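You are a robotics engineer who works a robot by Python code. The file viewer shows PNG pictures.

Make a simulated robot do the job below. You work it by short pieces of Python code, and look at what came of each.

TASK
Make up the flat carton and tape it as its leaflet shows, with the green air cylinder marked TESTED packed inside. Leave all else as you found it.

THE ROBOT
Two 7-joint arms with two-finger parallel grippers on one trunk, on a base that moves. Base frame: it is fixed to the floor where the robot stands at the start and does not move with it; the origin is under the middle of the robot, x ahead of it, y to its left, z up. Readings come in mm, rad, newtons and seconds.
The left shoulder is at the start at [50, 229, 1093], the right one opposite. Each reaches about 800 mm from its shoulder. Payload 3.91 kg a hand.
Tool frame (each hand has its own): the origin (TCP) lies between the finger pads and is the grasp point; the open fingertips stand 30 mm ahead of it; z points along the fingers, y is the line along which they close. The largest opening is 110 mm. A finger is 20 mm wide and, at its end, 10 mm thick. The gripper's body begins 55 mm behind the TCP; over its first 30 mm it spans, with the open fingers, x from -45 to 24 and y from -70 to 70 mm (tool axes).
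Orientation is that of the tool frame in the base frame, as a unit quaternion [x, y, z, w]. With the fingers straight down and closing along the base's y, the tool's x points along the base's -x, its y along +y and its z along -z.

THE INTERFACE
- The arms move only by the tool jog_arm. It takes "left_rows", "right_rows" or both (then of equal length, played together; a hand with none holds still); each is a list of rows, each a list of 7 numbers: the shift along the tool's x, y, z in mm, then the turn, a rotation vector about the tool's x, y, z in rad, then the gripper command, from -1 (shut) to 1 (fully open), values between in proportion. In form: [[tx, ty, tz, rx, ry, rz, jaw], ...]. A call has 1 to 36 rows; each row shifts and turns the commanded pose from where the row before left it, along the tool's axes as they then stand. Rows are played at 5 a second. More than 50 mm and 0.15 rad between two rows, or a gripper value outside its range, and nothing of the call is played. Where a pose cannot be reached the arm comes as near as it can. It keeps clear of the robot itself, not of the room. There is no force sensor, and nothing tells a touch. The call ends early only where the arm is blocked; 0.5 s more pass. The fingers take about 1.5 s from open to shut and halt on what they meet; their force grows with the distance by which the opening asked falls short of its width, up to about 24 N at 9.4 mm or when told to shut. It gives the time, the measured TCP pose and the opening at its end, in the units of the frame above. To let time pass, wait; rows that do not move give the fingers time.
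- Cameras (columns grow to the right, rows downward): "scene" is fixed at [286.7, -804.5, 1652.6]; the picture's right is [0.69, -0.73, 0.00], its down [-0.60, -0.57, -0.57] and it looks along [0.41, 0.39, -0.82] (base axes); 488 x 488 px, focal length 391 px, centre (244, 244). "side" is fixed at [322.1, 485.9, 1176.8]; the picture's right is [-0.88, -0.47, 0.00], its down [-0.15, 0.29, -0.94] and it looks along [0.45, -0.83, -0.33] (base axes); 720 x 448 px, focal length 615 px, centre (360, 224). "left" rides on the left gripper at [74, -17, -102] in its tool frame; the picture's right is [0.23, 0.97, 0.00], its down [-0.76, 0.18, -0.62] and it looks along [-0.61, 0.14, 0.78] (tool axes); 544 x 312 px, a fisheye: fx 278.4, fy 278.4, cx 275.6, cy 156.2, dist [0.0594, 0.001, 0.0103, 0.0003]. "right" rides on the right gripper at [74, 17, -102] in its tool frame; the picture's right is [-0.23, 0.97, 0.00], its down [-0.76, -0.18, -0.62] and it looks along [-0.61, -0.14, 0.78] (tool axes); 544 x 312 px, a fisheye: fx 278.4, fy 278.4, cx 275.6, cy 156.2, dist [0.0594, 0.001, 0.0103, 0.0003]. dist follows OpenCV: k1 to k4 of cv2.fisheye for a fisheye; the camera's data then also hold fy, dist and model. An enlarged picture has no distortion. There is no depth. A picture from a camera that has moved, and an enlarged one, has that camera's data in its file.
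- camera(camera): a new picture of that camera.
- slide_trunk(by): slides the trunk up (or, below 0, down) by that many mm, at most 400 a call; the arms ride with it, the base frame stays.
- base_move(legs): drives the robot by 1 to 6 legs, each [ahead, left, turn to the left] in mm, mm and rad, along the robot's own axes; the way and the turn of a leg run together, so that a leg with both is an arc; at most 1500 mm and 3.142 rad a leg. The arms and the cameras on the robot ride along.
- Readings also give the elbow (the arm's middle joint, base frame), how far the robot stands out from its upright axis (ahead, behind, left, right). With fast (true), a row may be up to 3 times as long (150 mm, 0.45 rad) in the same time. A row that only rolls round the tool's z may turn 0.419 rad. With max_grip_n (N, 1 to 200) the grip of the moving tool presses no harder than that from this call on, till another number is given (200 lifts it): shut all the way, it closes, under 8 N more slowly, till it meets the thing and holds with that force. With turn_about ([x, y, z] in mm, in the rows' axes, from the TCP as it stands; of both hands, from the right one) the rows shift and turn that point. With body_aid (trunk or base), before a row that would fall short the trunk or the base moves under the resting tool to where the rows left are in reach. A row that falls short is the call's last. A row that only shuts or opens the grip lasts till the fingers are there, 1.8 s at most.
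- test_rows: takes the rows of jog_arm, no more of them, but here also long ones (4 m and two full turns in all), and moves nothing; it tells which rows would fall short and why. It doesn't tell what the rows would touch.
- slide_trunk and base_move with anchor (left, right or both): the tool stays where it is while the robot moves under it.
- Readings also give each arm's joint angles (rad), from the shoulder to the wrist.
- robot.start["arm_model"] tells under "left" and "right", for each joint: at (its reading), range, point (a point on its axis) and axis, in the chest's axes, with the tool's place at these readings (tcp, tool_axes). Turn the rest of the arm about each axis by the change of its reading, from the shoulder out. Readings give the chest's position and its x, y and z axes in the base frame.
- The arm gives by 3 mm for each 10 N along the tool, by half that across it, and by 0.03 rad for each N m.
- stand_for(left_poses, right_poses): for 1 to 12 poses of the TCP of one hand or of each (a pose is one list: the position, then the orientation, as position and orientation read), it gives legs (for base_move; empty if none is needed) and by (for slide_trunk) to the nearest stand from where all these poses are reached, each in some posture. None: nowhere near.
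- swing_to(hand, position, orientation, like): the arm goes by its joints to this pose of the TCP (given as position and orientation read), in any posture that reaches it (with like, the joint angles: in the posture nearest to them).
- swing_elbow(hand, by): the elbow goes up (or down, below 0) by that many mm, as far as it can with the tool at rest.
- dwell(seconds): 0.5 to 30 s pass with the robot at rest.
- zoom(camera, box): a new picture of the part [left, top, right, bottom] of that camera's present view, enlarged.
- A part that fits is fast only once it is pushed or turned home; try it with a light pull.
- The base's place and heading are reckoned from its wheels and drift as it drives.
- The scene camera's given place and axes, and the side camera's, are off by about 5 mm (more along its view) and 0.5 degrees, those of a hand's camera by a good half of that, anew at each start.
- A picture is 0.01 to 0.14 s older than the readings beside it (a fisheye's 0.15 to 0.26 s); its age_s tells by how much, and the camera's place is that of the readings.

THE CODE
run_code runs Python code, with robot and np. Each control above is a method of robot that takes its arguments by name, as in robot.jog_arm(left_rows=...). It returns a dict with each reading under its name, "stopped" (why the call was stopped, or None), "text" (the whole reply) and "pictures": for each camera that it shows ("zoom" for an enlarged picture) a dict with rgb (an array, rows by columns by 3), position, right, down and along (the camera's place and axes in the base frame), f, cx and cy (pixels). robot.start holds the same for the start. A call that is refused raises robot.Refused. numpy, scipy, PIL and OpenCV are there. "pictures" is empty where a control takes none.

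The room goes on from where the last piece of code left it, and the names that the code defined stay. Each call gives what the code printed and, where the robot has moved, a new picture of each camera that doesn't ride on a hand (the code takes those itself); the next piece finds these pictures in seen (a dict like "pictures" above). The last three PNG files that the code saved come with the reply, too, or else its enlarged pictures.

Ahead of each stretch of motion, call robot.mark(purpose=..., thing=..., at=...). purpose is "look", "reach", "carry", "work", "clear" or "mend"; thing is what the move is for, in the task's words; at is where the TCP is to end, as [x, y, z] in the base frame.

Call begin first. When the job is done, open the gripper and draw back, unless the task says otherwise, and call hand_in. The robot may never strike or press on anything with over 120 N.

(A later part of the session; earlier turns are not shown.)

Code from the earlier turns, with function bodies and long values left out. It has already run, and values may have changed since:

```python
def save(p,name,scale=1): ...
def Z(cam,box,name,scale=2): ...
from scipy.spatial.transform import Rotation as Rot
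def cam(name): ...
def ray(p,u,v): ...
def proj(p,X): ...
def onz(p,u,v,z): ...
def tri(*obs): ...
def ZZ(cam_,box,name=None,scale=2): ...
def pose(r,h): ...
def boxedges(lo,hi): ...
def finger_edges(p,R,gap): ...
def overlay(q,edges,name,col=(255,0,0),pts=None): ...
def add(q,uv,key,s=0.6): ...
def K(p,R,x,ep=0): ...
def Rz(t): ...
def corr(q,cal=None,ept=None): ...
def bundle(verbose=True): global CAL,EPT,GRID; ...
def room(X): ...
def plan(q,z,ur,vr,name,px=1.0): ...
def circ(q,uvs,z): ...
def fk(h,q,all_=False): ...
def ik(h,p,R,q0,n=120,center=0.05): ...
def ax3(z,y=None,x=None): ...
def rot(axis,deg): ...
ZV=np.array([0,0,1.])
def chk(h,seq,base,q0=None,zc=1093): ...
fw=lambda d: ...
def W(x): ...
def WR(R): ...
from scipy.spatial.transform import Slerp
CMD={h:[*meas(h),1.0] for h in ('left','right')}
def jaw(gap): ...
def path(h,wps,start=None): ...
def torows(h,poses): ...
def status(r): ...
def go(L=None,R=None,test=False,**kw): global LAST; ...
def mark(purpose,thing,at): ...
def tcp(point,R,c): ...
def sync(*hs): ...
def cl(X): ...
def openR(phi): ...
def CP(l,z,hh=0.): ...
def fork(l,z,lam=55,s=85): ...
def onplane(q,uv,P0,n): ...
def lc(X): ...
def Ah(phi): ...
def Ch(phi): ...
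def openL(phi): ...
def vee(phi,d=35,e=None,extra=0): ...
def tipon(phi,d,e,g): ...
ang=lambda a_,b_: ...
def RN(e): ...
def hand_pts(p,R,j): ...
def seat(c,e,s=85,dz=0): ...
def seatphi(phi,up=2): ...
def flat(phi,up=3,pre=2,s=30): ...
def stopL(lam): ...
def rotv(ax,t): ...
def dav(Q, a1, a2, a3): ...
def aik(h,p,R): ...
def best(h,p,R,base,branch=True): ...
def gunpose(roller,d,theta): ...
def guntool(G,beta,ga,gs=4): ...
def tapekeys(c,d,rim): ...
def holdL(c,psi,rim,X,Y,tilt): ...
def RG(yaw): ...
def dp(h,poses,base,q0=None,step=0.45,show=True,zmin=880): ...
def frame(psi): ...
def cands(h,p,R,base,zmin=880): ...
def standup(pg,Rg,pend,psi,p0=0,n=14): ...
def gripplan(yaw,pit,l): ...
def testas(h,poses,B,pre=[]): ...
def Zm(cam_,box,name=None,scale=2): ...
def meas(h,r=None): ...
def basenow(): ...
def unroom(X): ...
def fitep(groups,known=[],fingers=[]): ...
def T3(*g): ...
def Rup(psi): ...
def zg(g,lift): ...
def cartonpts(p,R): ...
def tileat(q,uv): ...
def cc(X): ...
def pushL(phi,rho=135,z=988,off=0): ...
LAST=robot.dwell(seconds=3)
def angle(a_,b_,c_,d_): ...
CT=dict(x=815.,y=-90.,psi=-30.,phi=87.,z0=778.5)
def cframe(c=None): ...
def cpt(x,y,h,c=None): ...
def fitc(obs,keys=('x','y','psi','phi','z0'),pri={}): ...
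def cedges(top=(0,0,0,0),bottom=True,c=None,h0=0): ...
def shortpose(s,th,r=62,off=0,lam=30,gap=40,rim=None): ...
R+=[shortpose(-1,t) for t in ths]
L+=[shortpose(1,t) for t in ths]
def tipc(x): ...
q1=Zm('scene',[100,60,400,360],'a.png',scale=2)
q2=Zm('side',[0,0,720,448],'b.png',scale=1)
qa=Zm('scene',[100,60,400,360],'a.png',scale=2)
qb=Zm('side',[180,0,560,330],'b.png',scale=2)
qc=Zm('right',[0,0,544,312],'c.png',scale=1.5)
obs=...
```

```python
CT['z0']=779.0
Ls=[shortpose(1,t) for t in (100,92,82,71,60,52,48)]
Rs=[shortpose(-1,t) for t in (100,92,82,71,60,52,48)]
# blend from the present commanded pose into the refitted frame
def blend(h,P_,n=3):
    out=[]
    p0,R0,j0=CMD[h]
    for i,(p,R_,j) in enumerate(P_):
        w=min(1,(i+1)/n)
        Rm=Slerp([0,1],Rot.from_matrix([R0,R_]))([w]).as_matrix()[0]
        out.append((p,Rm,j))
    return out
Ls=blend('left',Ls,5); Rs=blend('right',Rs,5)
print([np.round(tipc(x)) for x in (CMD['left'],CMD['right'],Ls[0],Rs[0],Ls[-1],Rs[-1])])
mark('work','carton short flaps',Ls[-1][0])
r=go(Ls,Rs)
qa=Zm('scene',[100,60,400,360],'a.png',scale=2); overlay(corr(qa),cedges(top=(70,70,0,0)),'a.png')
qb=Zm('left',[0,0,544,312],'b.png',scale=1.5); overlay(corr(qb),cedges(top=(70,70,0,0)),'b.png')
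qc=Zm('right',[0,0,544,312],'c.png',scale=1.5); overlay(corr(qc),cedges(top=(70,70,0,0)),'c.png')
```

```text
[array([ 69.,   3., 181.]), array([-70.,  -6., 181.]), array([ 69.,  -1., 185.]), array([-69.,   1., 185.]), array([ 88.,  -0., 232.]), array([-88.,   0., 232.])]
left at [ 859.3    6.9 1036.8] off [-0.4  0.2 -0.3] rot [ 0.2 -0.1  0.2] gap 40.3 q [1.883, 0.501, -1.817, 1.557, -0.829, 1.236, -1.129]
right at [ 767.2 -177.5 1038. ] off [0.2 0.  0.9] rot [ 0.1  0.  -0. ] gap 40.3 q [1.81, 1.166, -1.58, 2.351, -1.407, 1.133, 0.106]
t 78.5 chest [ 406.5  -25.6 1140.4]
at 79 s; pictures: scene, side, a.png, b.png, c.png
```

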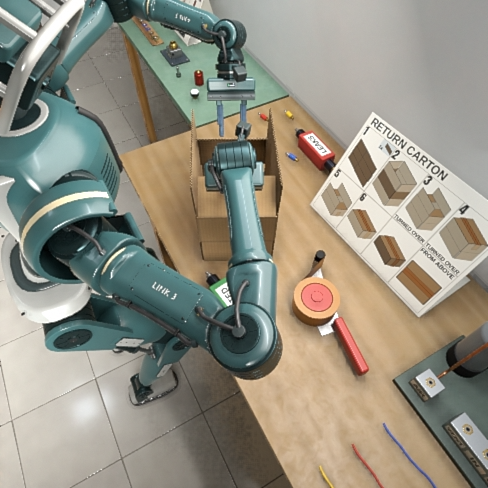

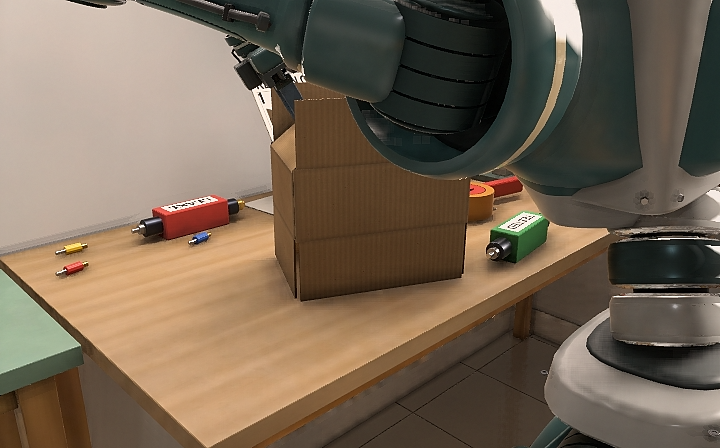

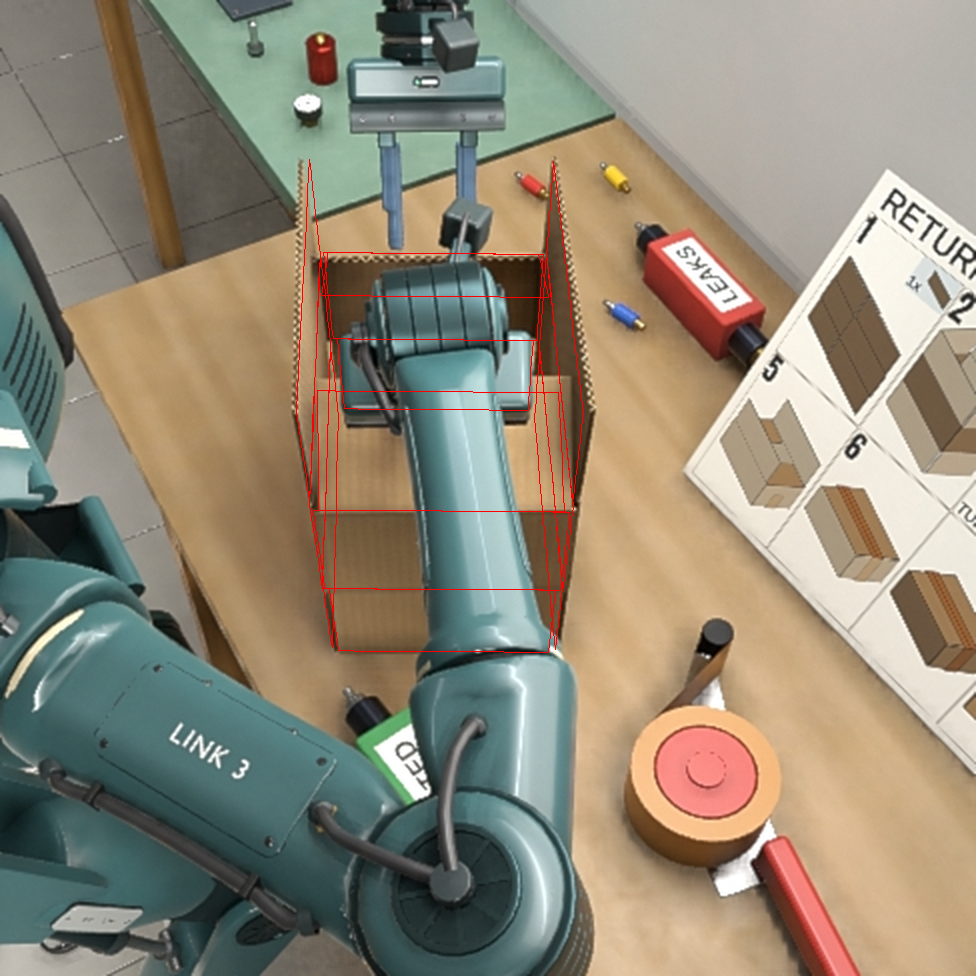

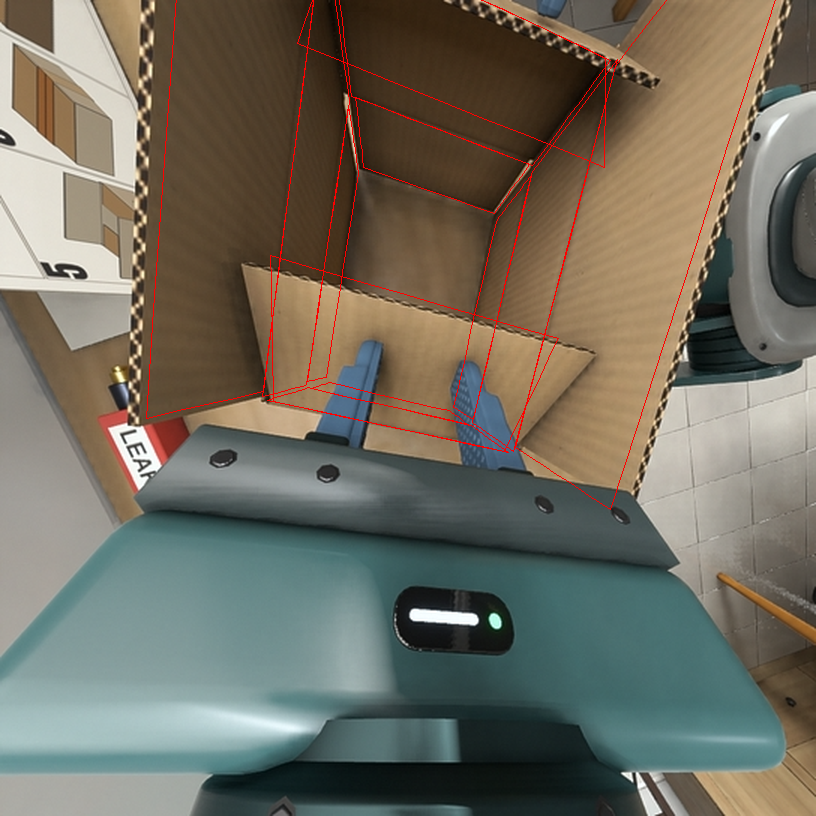

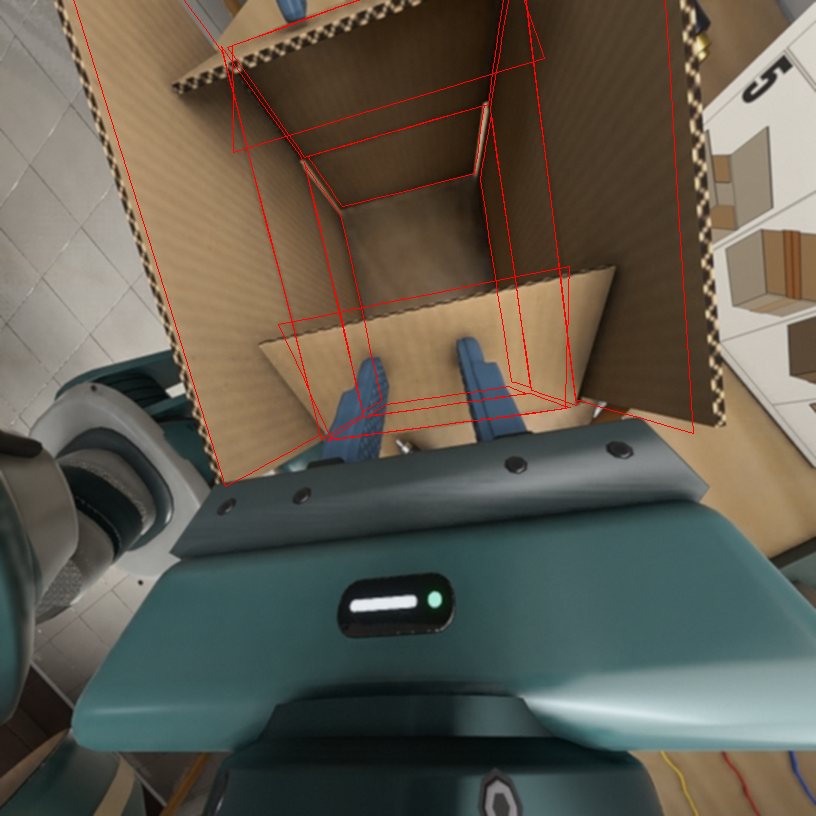

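```python
def toc(P_):
    O,X,Y=cframe(); d=np.array(P_)-O; return np.array([d@X,d@Y,d[2]-CT['z0']])
A=toc(T3((qb,(596,352)),(qc,(174,87)))); B=toc(T3((qb,(659,81)),(qc,(259,343))))
print(A,B)
print('left',np.degrees(np.arctan2(131.75-A[0]+0,A[2]-188)),'right',np.degrees(np.arctan2(131.75+B[0],B[2]-188)))
robot_t=LAST.get('time')
qb2=Zm('left',[140,140,420,300],'b.png',scale=2)
qc2=Zm('right',[140,140,420,300],'c.png',scale=2)
qa2=Zm('side',[230,40,400,200],'a.png',scale=2)
```

```text
[ 60.4 -88.5 247.7] [-59.9 -80.5 248.6]
left 50.082563223705 right 49.8666908653454
at 79 s; pictures: b.png, c.png, a.png
```

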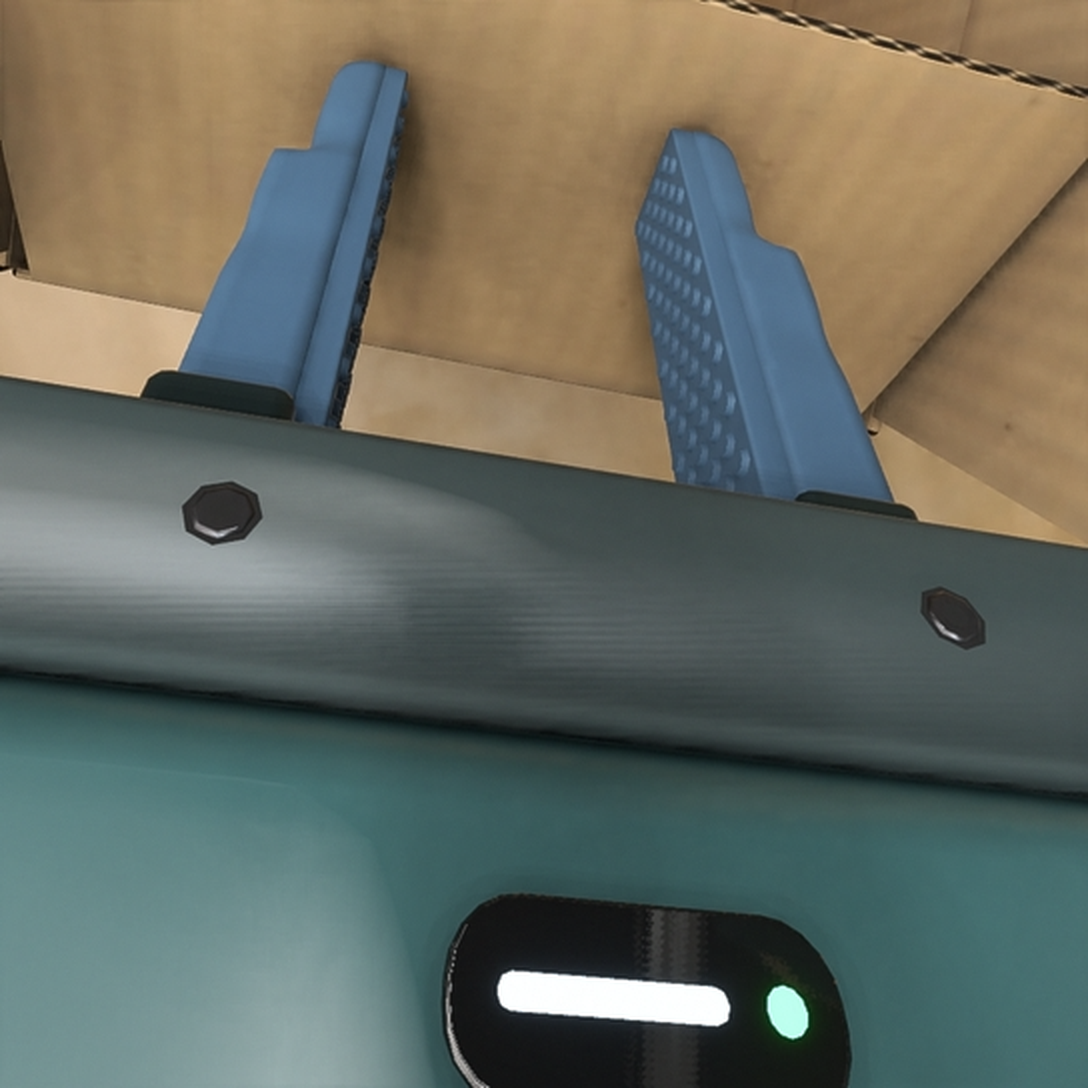

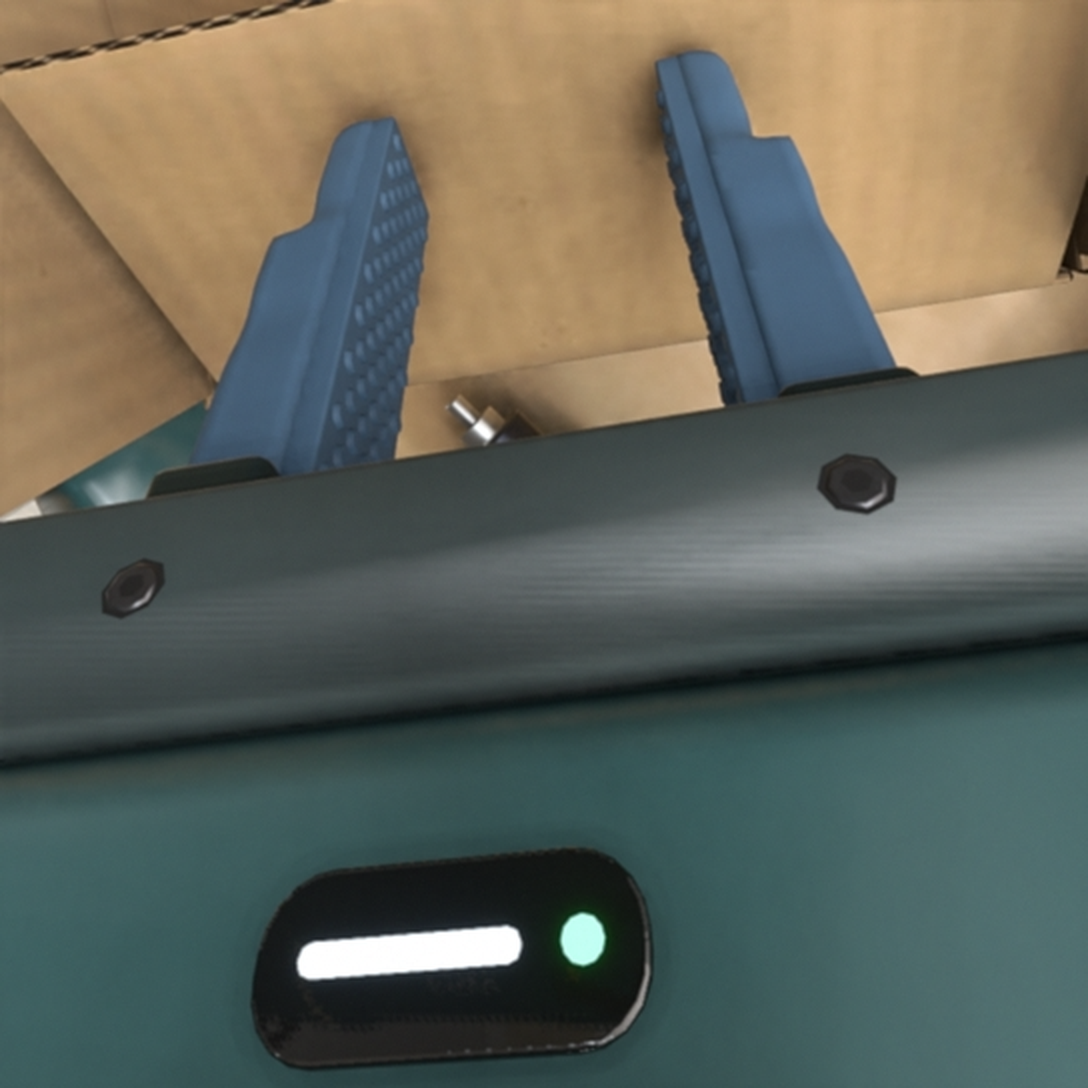

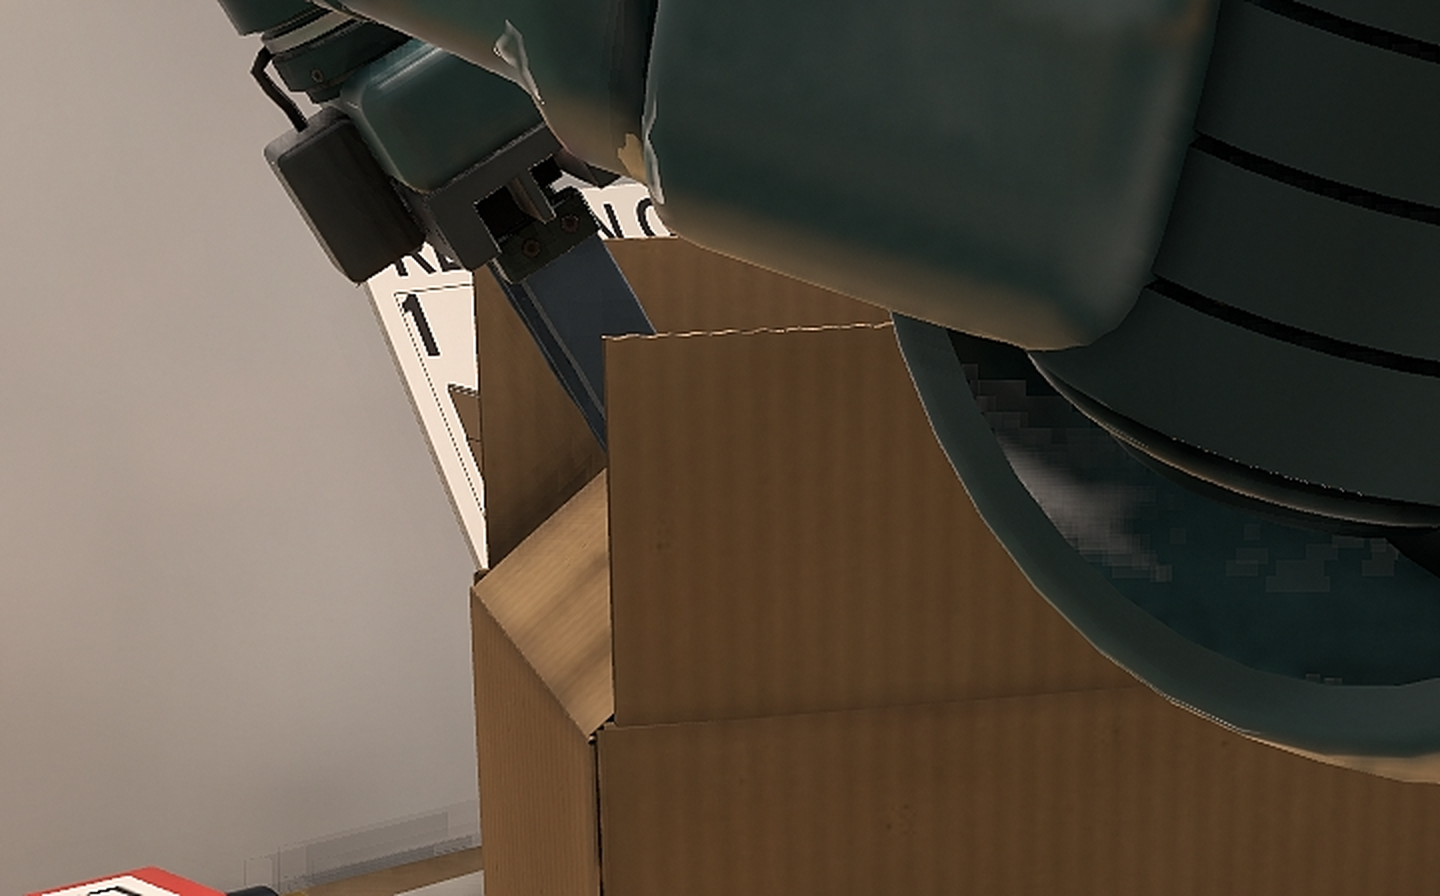

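```python
ths=(56,68,82,96,109,120,129,136,141,144)
lams=np.interp(ths,[56,109,144],[30,27,20])
Ls=[shortpose(1,t,lam=l) for t,l in zip(ths,lams)]
Rs=[shortpose(-1,t,lam=l) for t,l in zip(ths,lams)]
r=go(Ls,Rs,test=True)
```

```text
left_rows 10 max step 13.0 0.038
right_rows 10 max step 13.0 0.038
every row is in reach
at 79 s; pictures: scene, side
```

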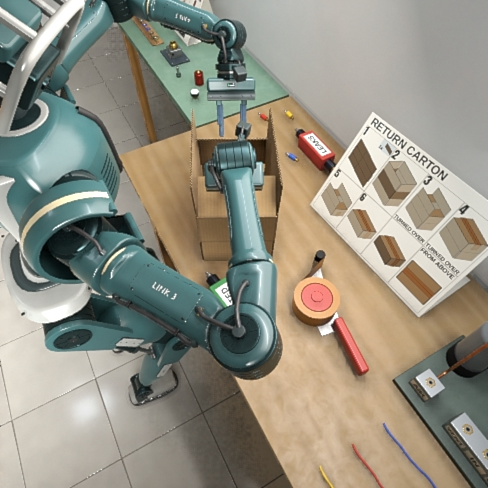

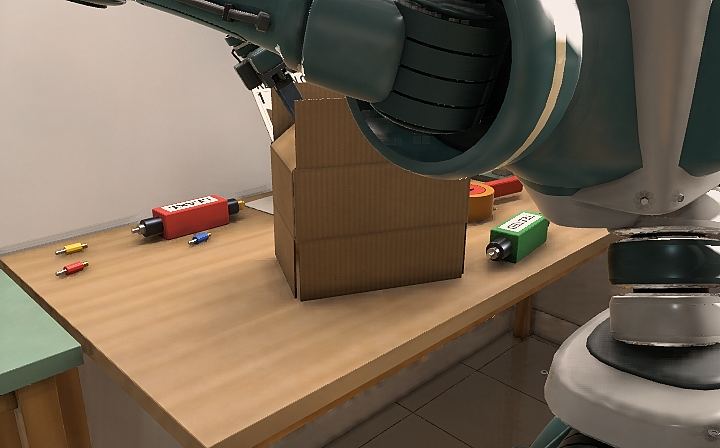

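```python
mark('work','carton short flaps',Ls[-1][0])
r=go(Ls,Rs)
qa=Zm('scene',[100,60,400,360],'a.png',scale=2); overlay(corr(qa),cedges(top=(143,143,0,0)),'a.png')
qb=Zm('left',[0,0,544,312],'b.png',scale=1.5); overlay(corr(qb),cedges(top=(143,143,0,0)),'b.png')
qc=Zm('right',[0,0,544,312],'c.png',scale=1.5); overlay(corr(qc),cedges(top=(143,143,0,0)),'c.png')
```

```text
left at [856.2   0.7 949.5] off [-0.6 -0.2 -2.1] rot [ 0.1 -0.2 -0.3] gap 40.3 q [1.847, 0.407, -1.967, 1.609, -1.009, 1.093, -1.049]
right at [ 768.7 -172.   952.4] off [-1.2 -0.3  0.8] rot [ 0.2 -0.   0.1] gap 40.3 q [1.719, 1.028, -1.756, 2.314, -1.618, 1.133, 0.195]
t 81.0 chest [ 406.7  -25.8 1135.4]
at 81 s; pictures: scene, side, a.png, b.png, c.png
```

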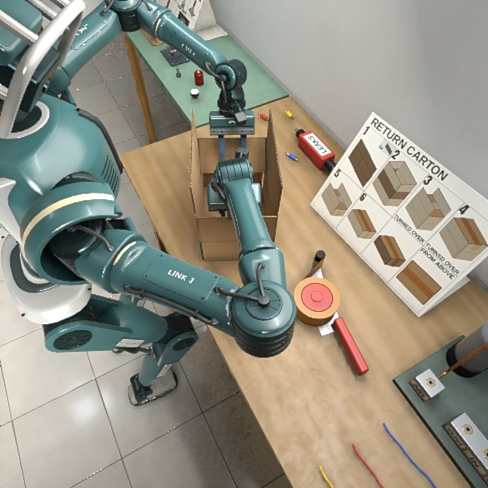

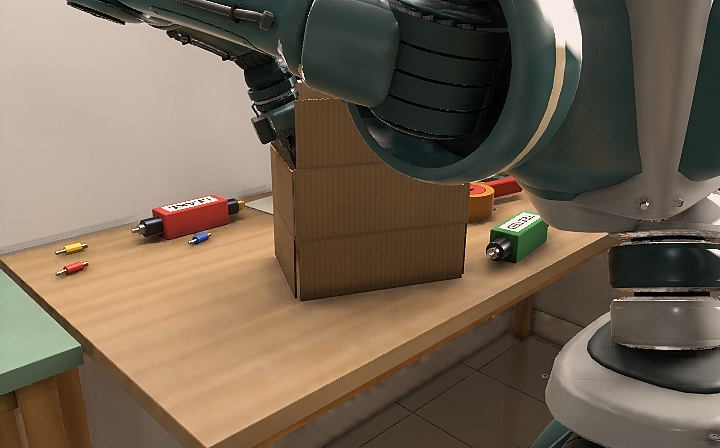

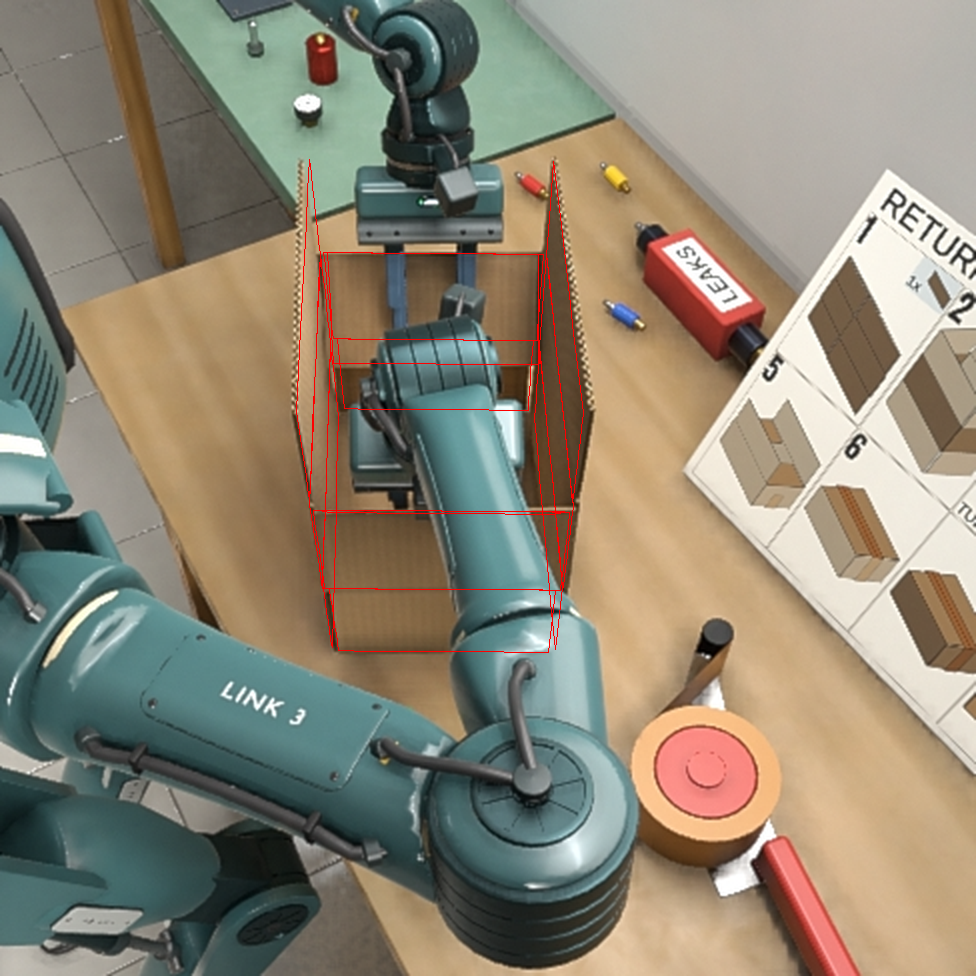

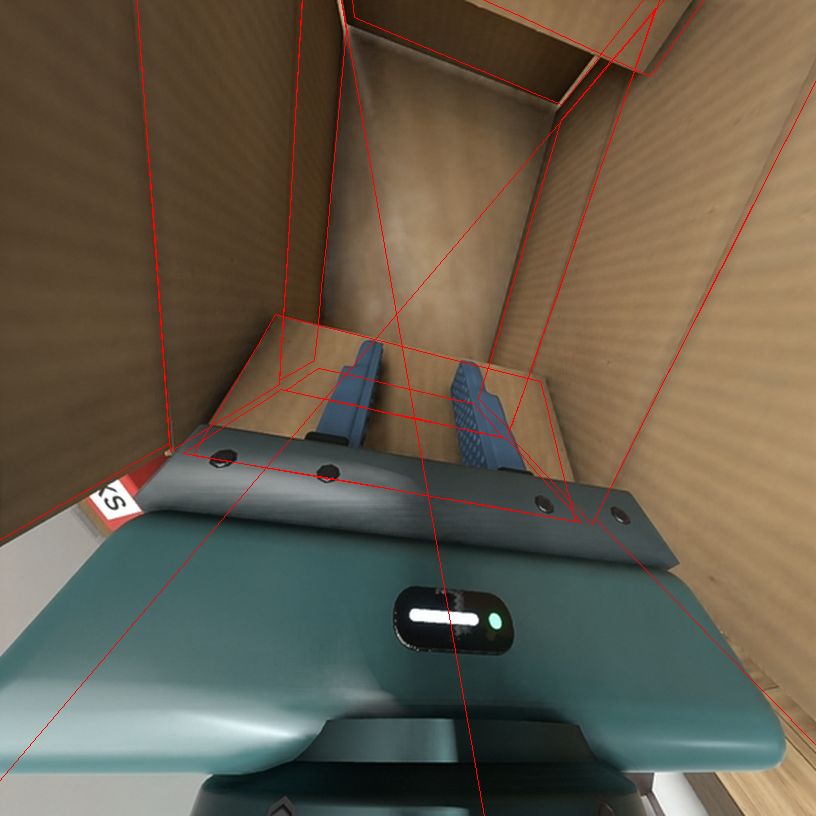

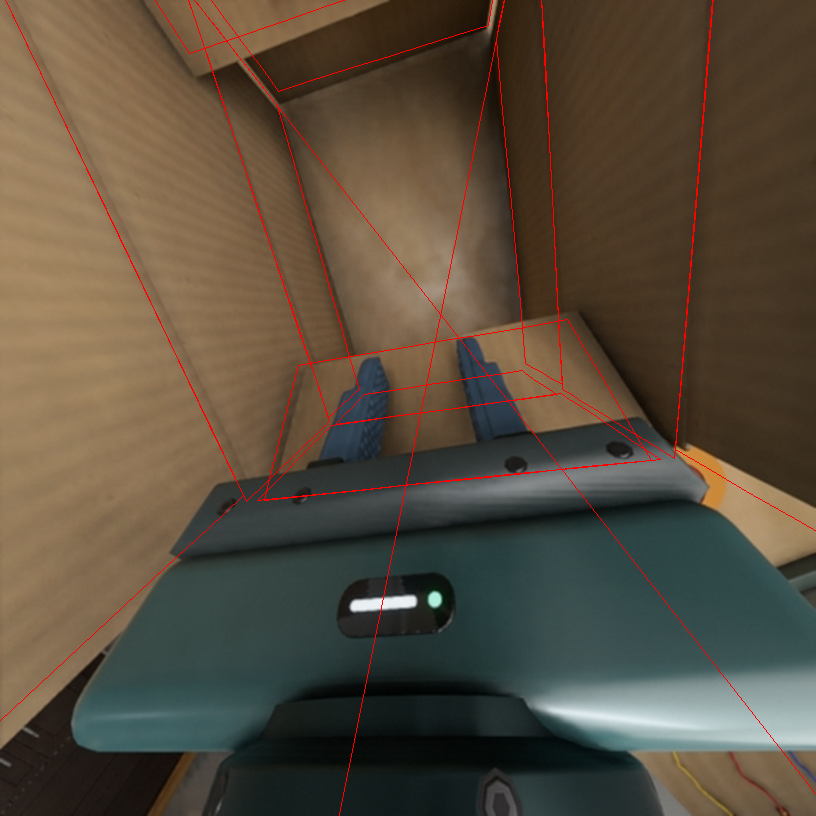

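```python
def cP(x,y,h):
    O,X,Y=cframe(); return O+x*X+y*Y+(CT['z0']+h)*ZV
def tipw(x,y,h,R,c=(0,0,30)): return tcp(cP(x,y,h),R,c)
RL=shortpose(1,0,lam=22)[1]; RR=shortpose(-1,0,lam=30)[1]
print(tipc(CMD['left']),tipc(CMD['right']))
Ls=path('left',[(tipw(78,0,165,RL),RL,None,2),(tipw(74,0,210,RL),RL,None,2),(tipw(74,-4,250,RL),RL,None,2)])
Rs=path('right',[(tipw(-78,0,165,CMD['right'][1]),None,None,2),(tipw(-78,0,210,RR),RR,None,2),(tipw(-86,4,250,RR),RR,jaw(30),2)])
mark('clear','carton short flaps',Ls[-1][0])
r=go(Ls,Rs)
qa=Zm('scene',[100,60,400,360],'a.png',scale=2); overlay(corr(qa),cedges(top=(90,90,0,0)),'a.png')
qb=Zm('left',[0,0,544,312],'b.png',scale=1.5); overlay(corr(qb),cedges(top=(90,90,0,0)),'b.png')
qc=Zm('right',[0,0,544,312],'c.png',scale=1.5); overlay(corr(qc),cedges(top=(90,90,0,0)),'c.png')
```

```text
[ 86.3  -0.  144.4] [-86.3   0.  144.4]
left at [ 849.5   -6.1 1055.6] off [ 1.4  1.4 -1.2] rot [0.4 0.1 0.1] gap 40.3 q [1.988, 0.422, -1.845, 1.583, -0.871, 1.271, -1.014]
right at [ 771.7 -178.3 1055.5] off [ 0.2 -0.8  0.5] rot [ 0.  -0.1  0. ] gap 30.3 q [1.841, 1.152, -1.543, 2.318, -1.347, 1.173, 0.089]
t 82.7 chest [ 407.3  -26.4 1138.4]
at 83 s; pictures: scene, side, a.png, b.png, c.png
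```

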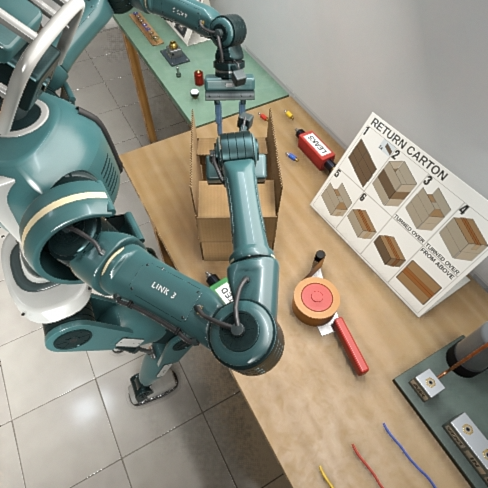

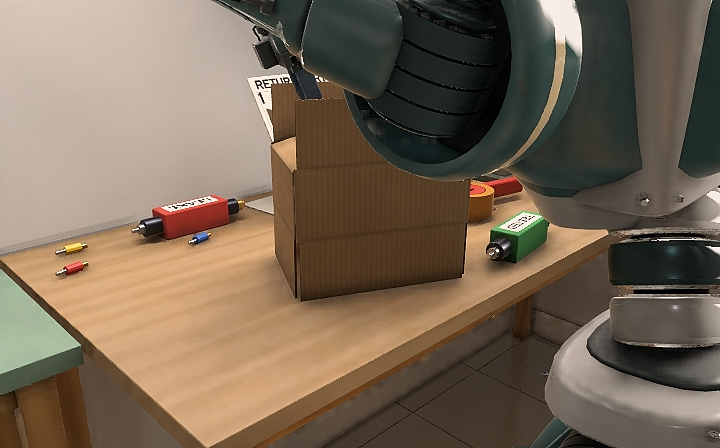

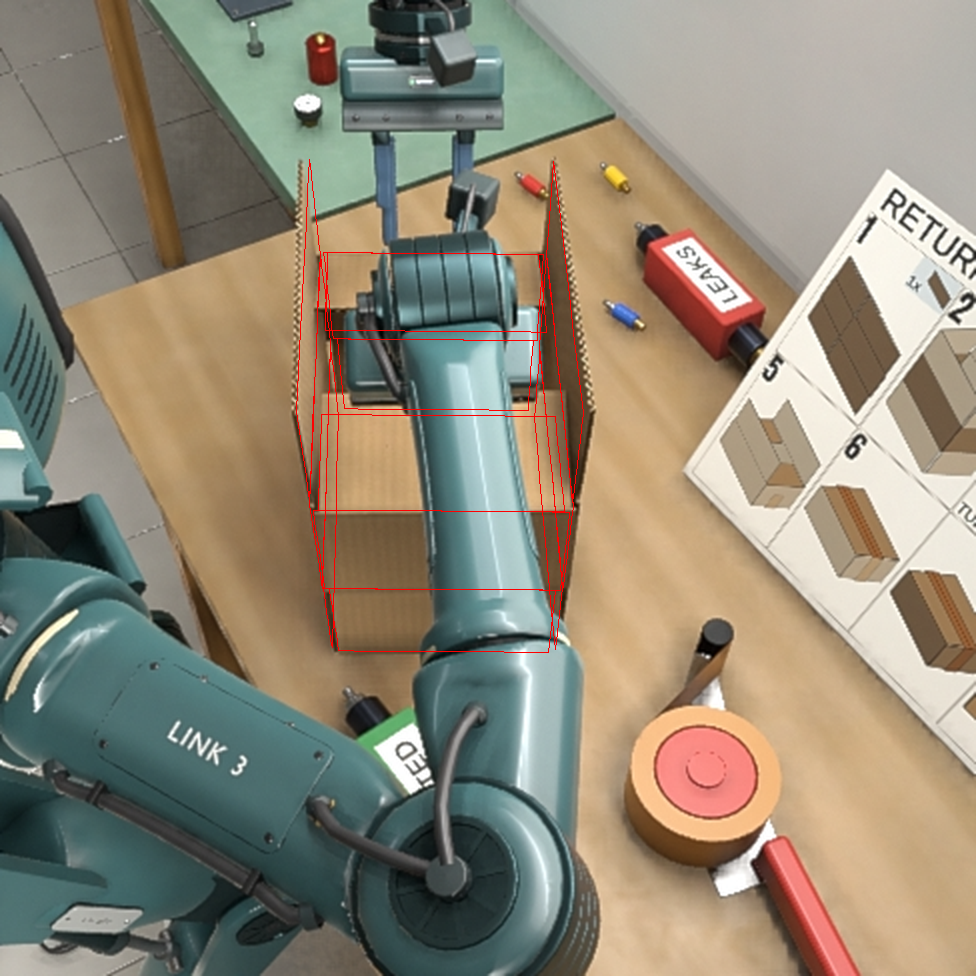

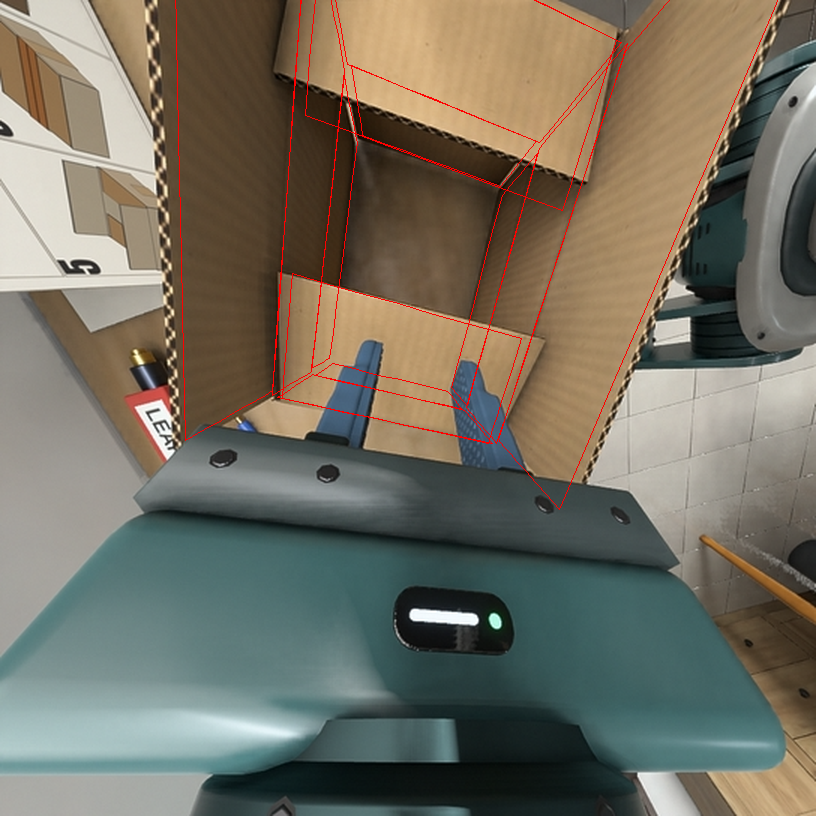

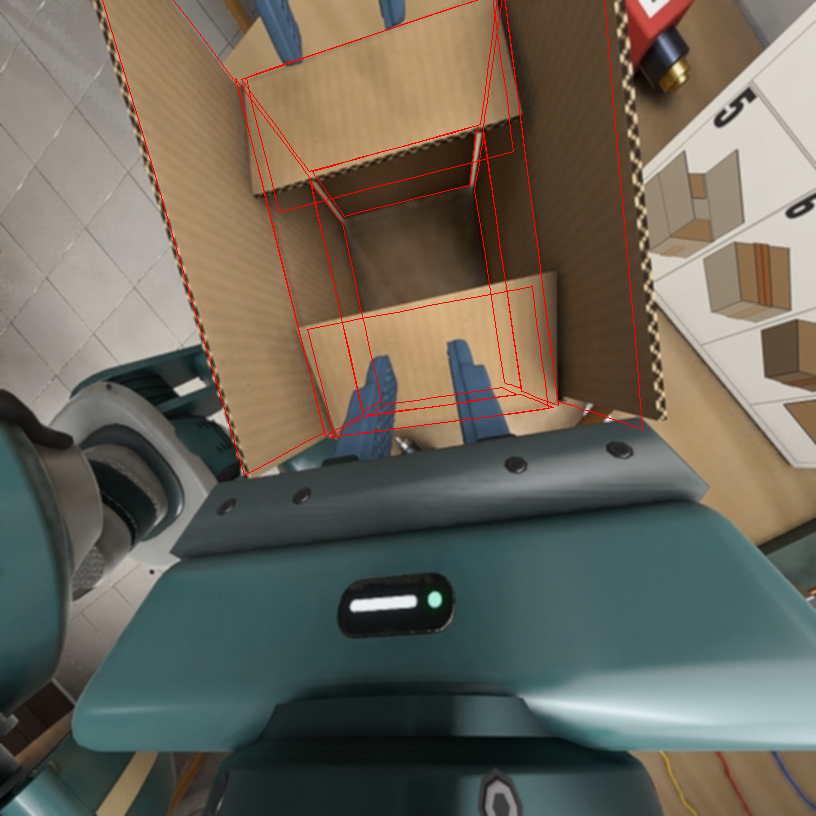

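```python
def flapang(q1,q2,pairs):
    for nm,a_,b_ in pairs:
        A=toc(T3((q1,a_),(q2,b_))); print(nm,A,'angle',round(np.degrees(np.arctan2(131.75-abs(A[0]),A[2]-189.5)),1))
flapang(qb,qc,[('Lnear',(545,339),(253,194)),('Lfar',(279,272),(521,115)),('Rnear',(587,180),(299,327)),('Rfar',(275,71),(556,272))])
print('hinge corners')
for nm,a_,b_ in [('Lnear',(500,441),(239,81)),('Rnear',(618,38),(330,436))]:
    print(nm,toc(T3((qb,a_),(qc,b_))))
```

```text
Lnear [ 44.4 -87.3 215. ] angle 73.7
Lfar [ 42.4  83.9 212.4] angle 75.6
Rnear [-43.7 -78.2 217.3] angle 72.5
Rfar [-46.9  91.3 214.8] angle 73.4
hinge corners
Lnear [129.  -89.3 194.2]
Rnear [-126.   -84.8  192.7]
at 83 s; pictures: none, as the robot has not moved
```

```python
def sp2(s,t,gap): return shortpose(s,t,lam=float(np.interp(t,[60,110,140,155,164],[26,25,18,12,9])),gap=gap)
ths=(52,72,92,110,126,139,147,150)
Ls=[sp2(1,t,40) for t in ths]; Rs=[sp2(-1,t,30) for t in ths]
def give(h,s,t):
    O,X,Y=cframe(); n=s*X*np.cos(np.radians(t))+ZV*np.sin(np.radians(t)); return (meas(h)[0]-CMD[h][0])@n
mark('work','carton short flaps',sp2(1,163,40)[0])
r=go(Ls,Rs); g=(give('left',1,150),give('right',-1,150)); print(g)
for t0,t1 in ((154,157),(161,163)):
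    if max(g)>3.0 or r.get('stopped'): break
    r=go([sp2(1,t0,40),sp2(1,t1,40)],[sp2(-1,t0,30),sp2(-1,t1,30)]); g=(give('left',1,t1),give('right',-1,t1)); print(t1,g)
qa=Zm('scene',[100,60,400,360],'a.png',scale=2); overlay(corr(qa),cedges(top=(162,162,0,0)),'a.png')
qb=Zm('left',[0,0,544,312],'b.png',scale=1.5); overlay(corr(qb),cedges(top=(162,162,0,0)),'b.png')
qc=Zm('right',[0,0,544,312],'c.png',scale=1.5); overlay(corr(qc),cedges(top=(162,162,0,0)),'c.png')
```

```text
left at [857.9   1.8 946.7] off [ 0.3 -0.6 -1.3] rot [ 0.2  0.1 -0. ] gap 40.3 q [1.881, 0.356, -2.018, 1.618, -1.065, 1.094, -0.983]
right at [ 768.  -173.6  948.9] off [-1.1 -0.3  0.9] rot [ 0.1  0.4 -0.1] gap 30.1 q [1.702, 0.96, -1.747, 2.278, -1.606, 1.232, 0.225]
t 84.7 chest [ 406.4  -25.7 1140.9]
(np.float64(-0.2801452934902215), np.float64(-0.2207572256564188))
left at [859.6   7.2 943.4] off [-0.1  0.6 -0.4] rot [-0.  -0.2  0.3] gap 40.3 q [1.897, 0.346, -2.039, 1.625, -1.096, 1.096, -0.956]
right at [ 765.7 -176.2  945.2] off [-1.3  1.3  1.4] rot [ 0.1 -0.  -0.3] gap 29.8 q [1.703, 0.941, -1.758, 2.269, -1.607, 1.267, 0.237]
t 85.4 chest [ 406.4  -25.7 1140.9]
157 (np.float64(-0.5818277016124513), np.float64(1.0641022106382334))
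left at [861.7  10.5 940.6] off [ 0.  -0.2 -0. ] rot [0.1 0.1 0. ] gap 40.3 q [1.902, 0.33, -2.054, 1.62, -1.112, 1.108, -0.949]
right at [ 764.5 -180.3  942. ] off [-0.5  1.2  1.4] rot [ 0.1  0.1 -0.1] gap 29.8 q [1.705, 0.934, -1.765, 2.265, -1.599, 1.293, 0.23]
t 86.1 chest [ 406.5  -25.6 1140.9]
163 (np.float64(0.1664483398124585), np.float64(1.1965619099683376))
at 86 s; pictures: scene, side, a.png, b.png, c.png
```

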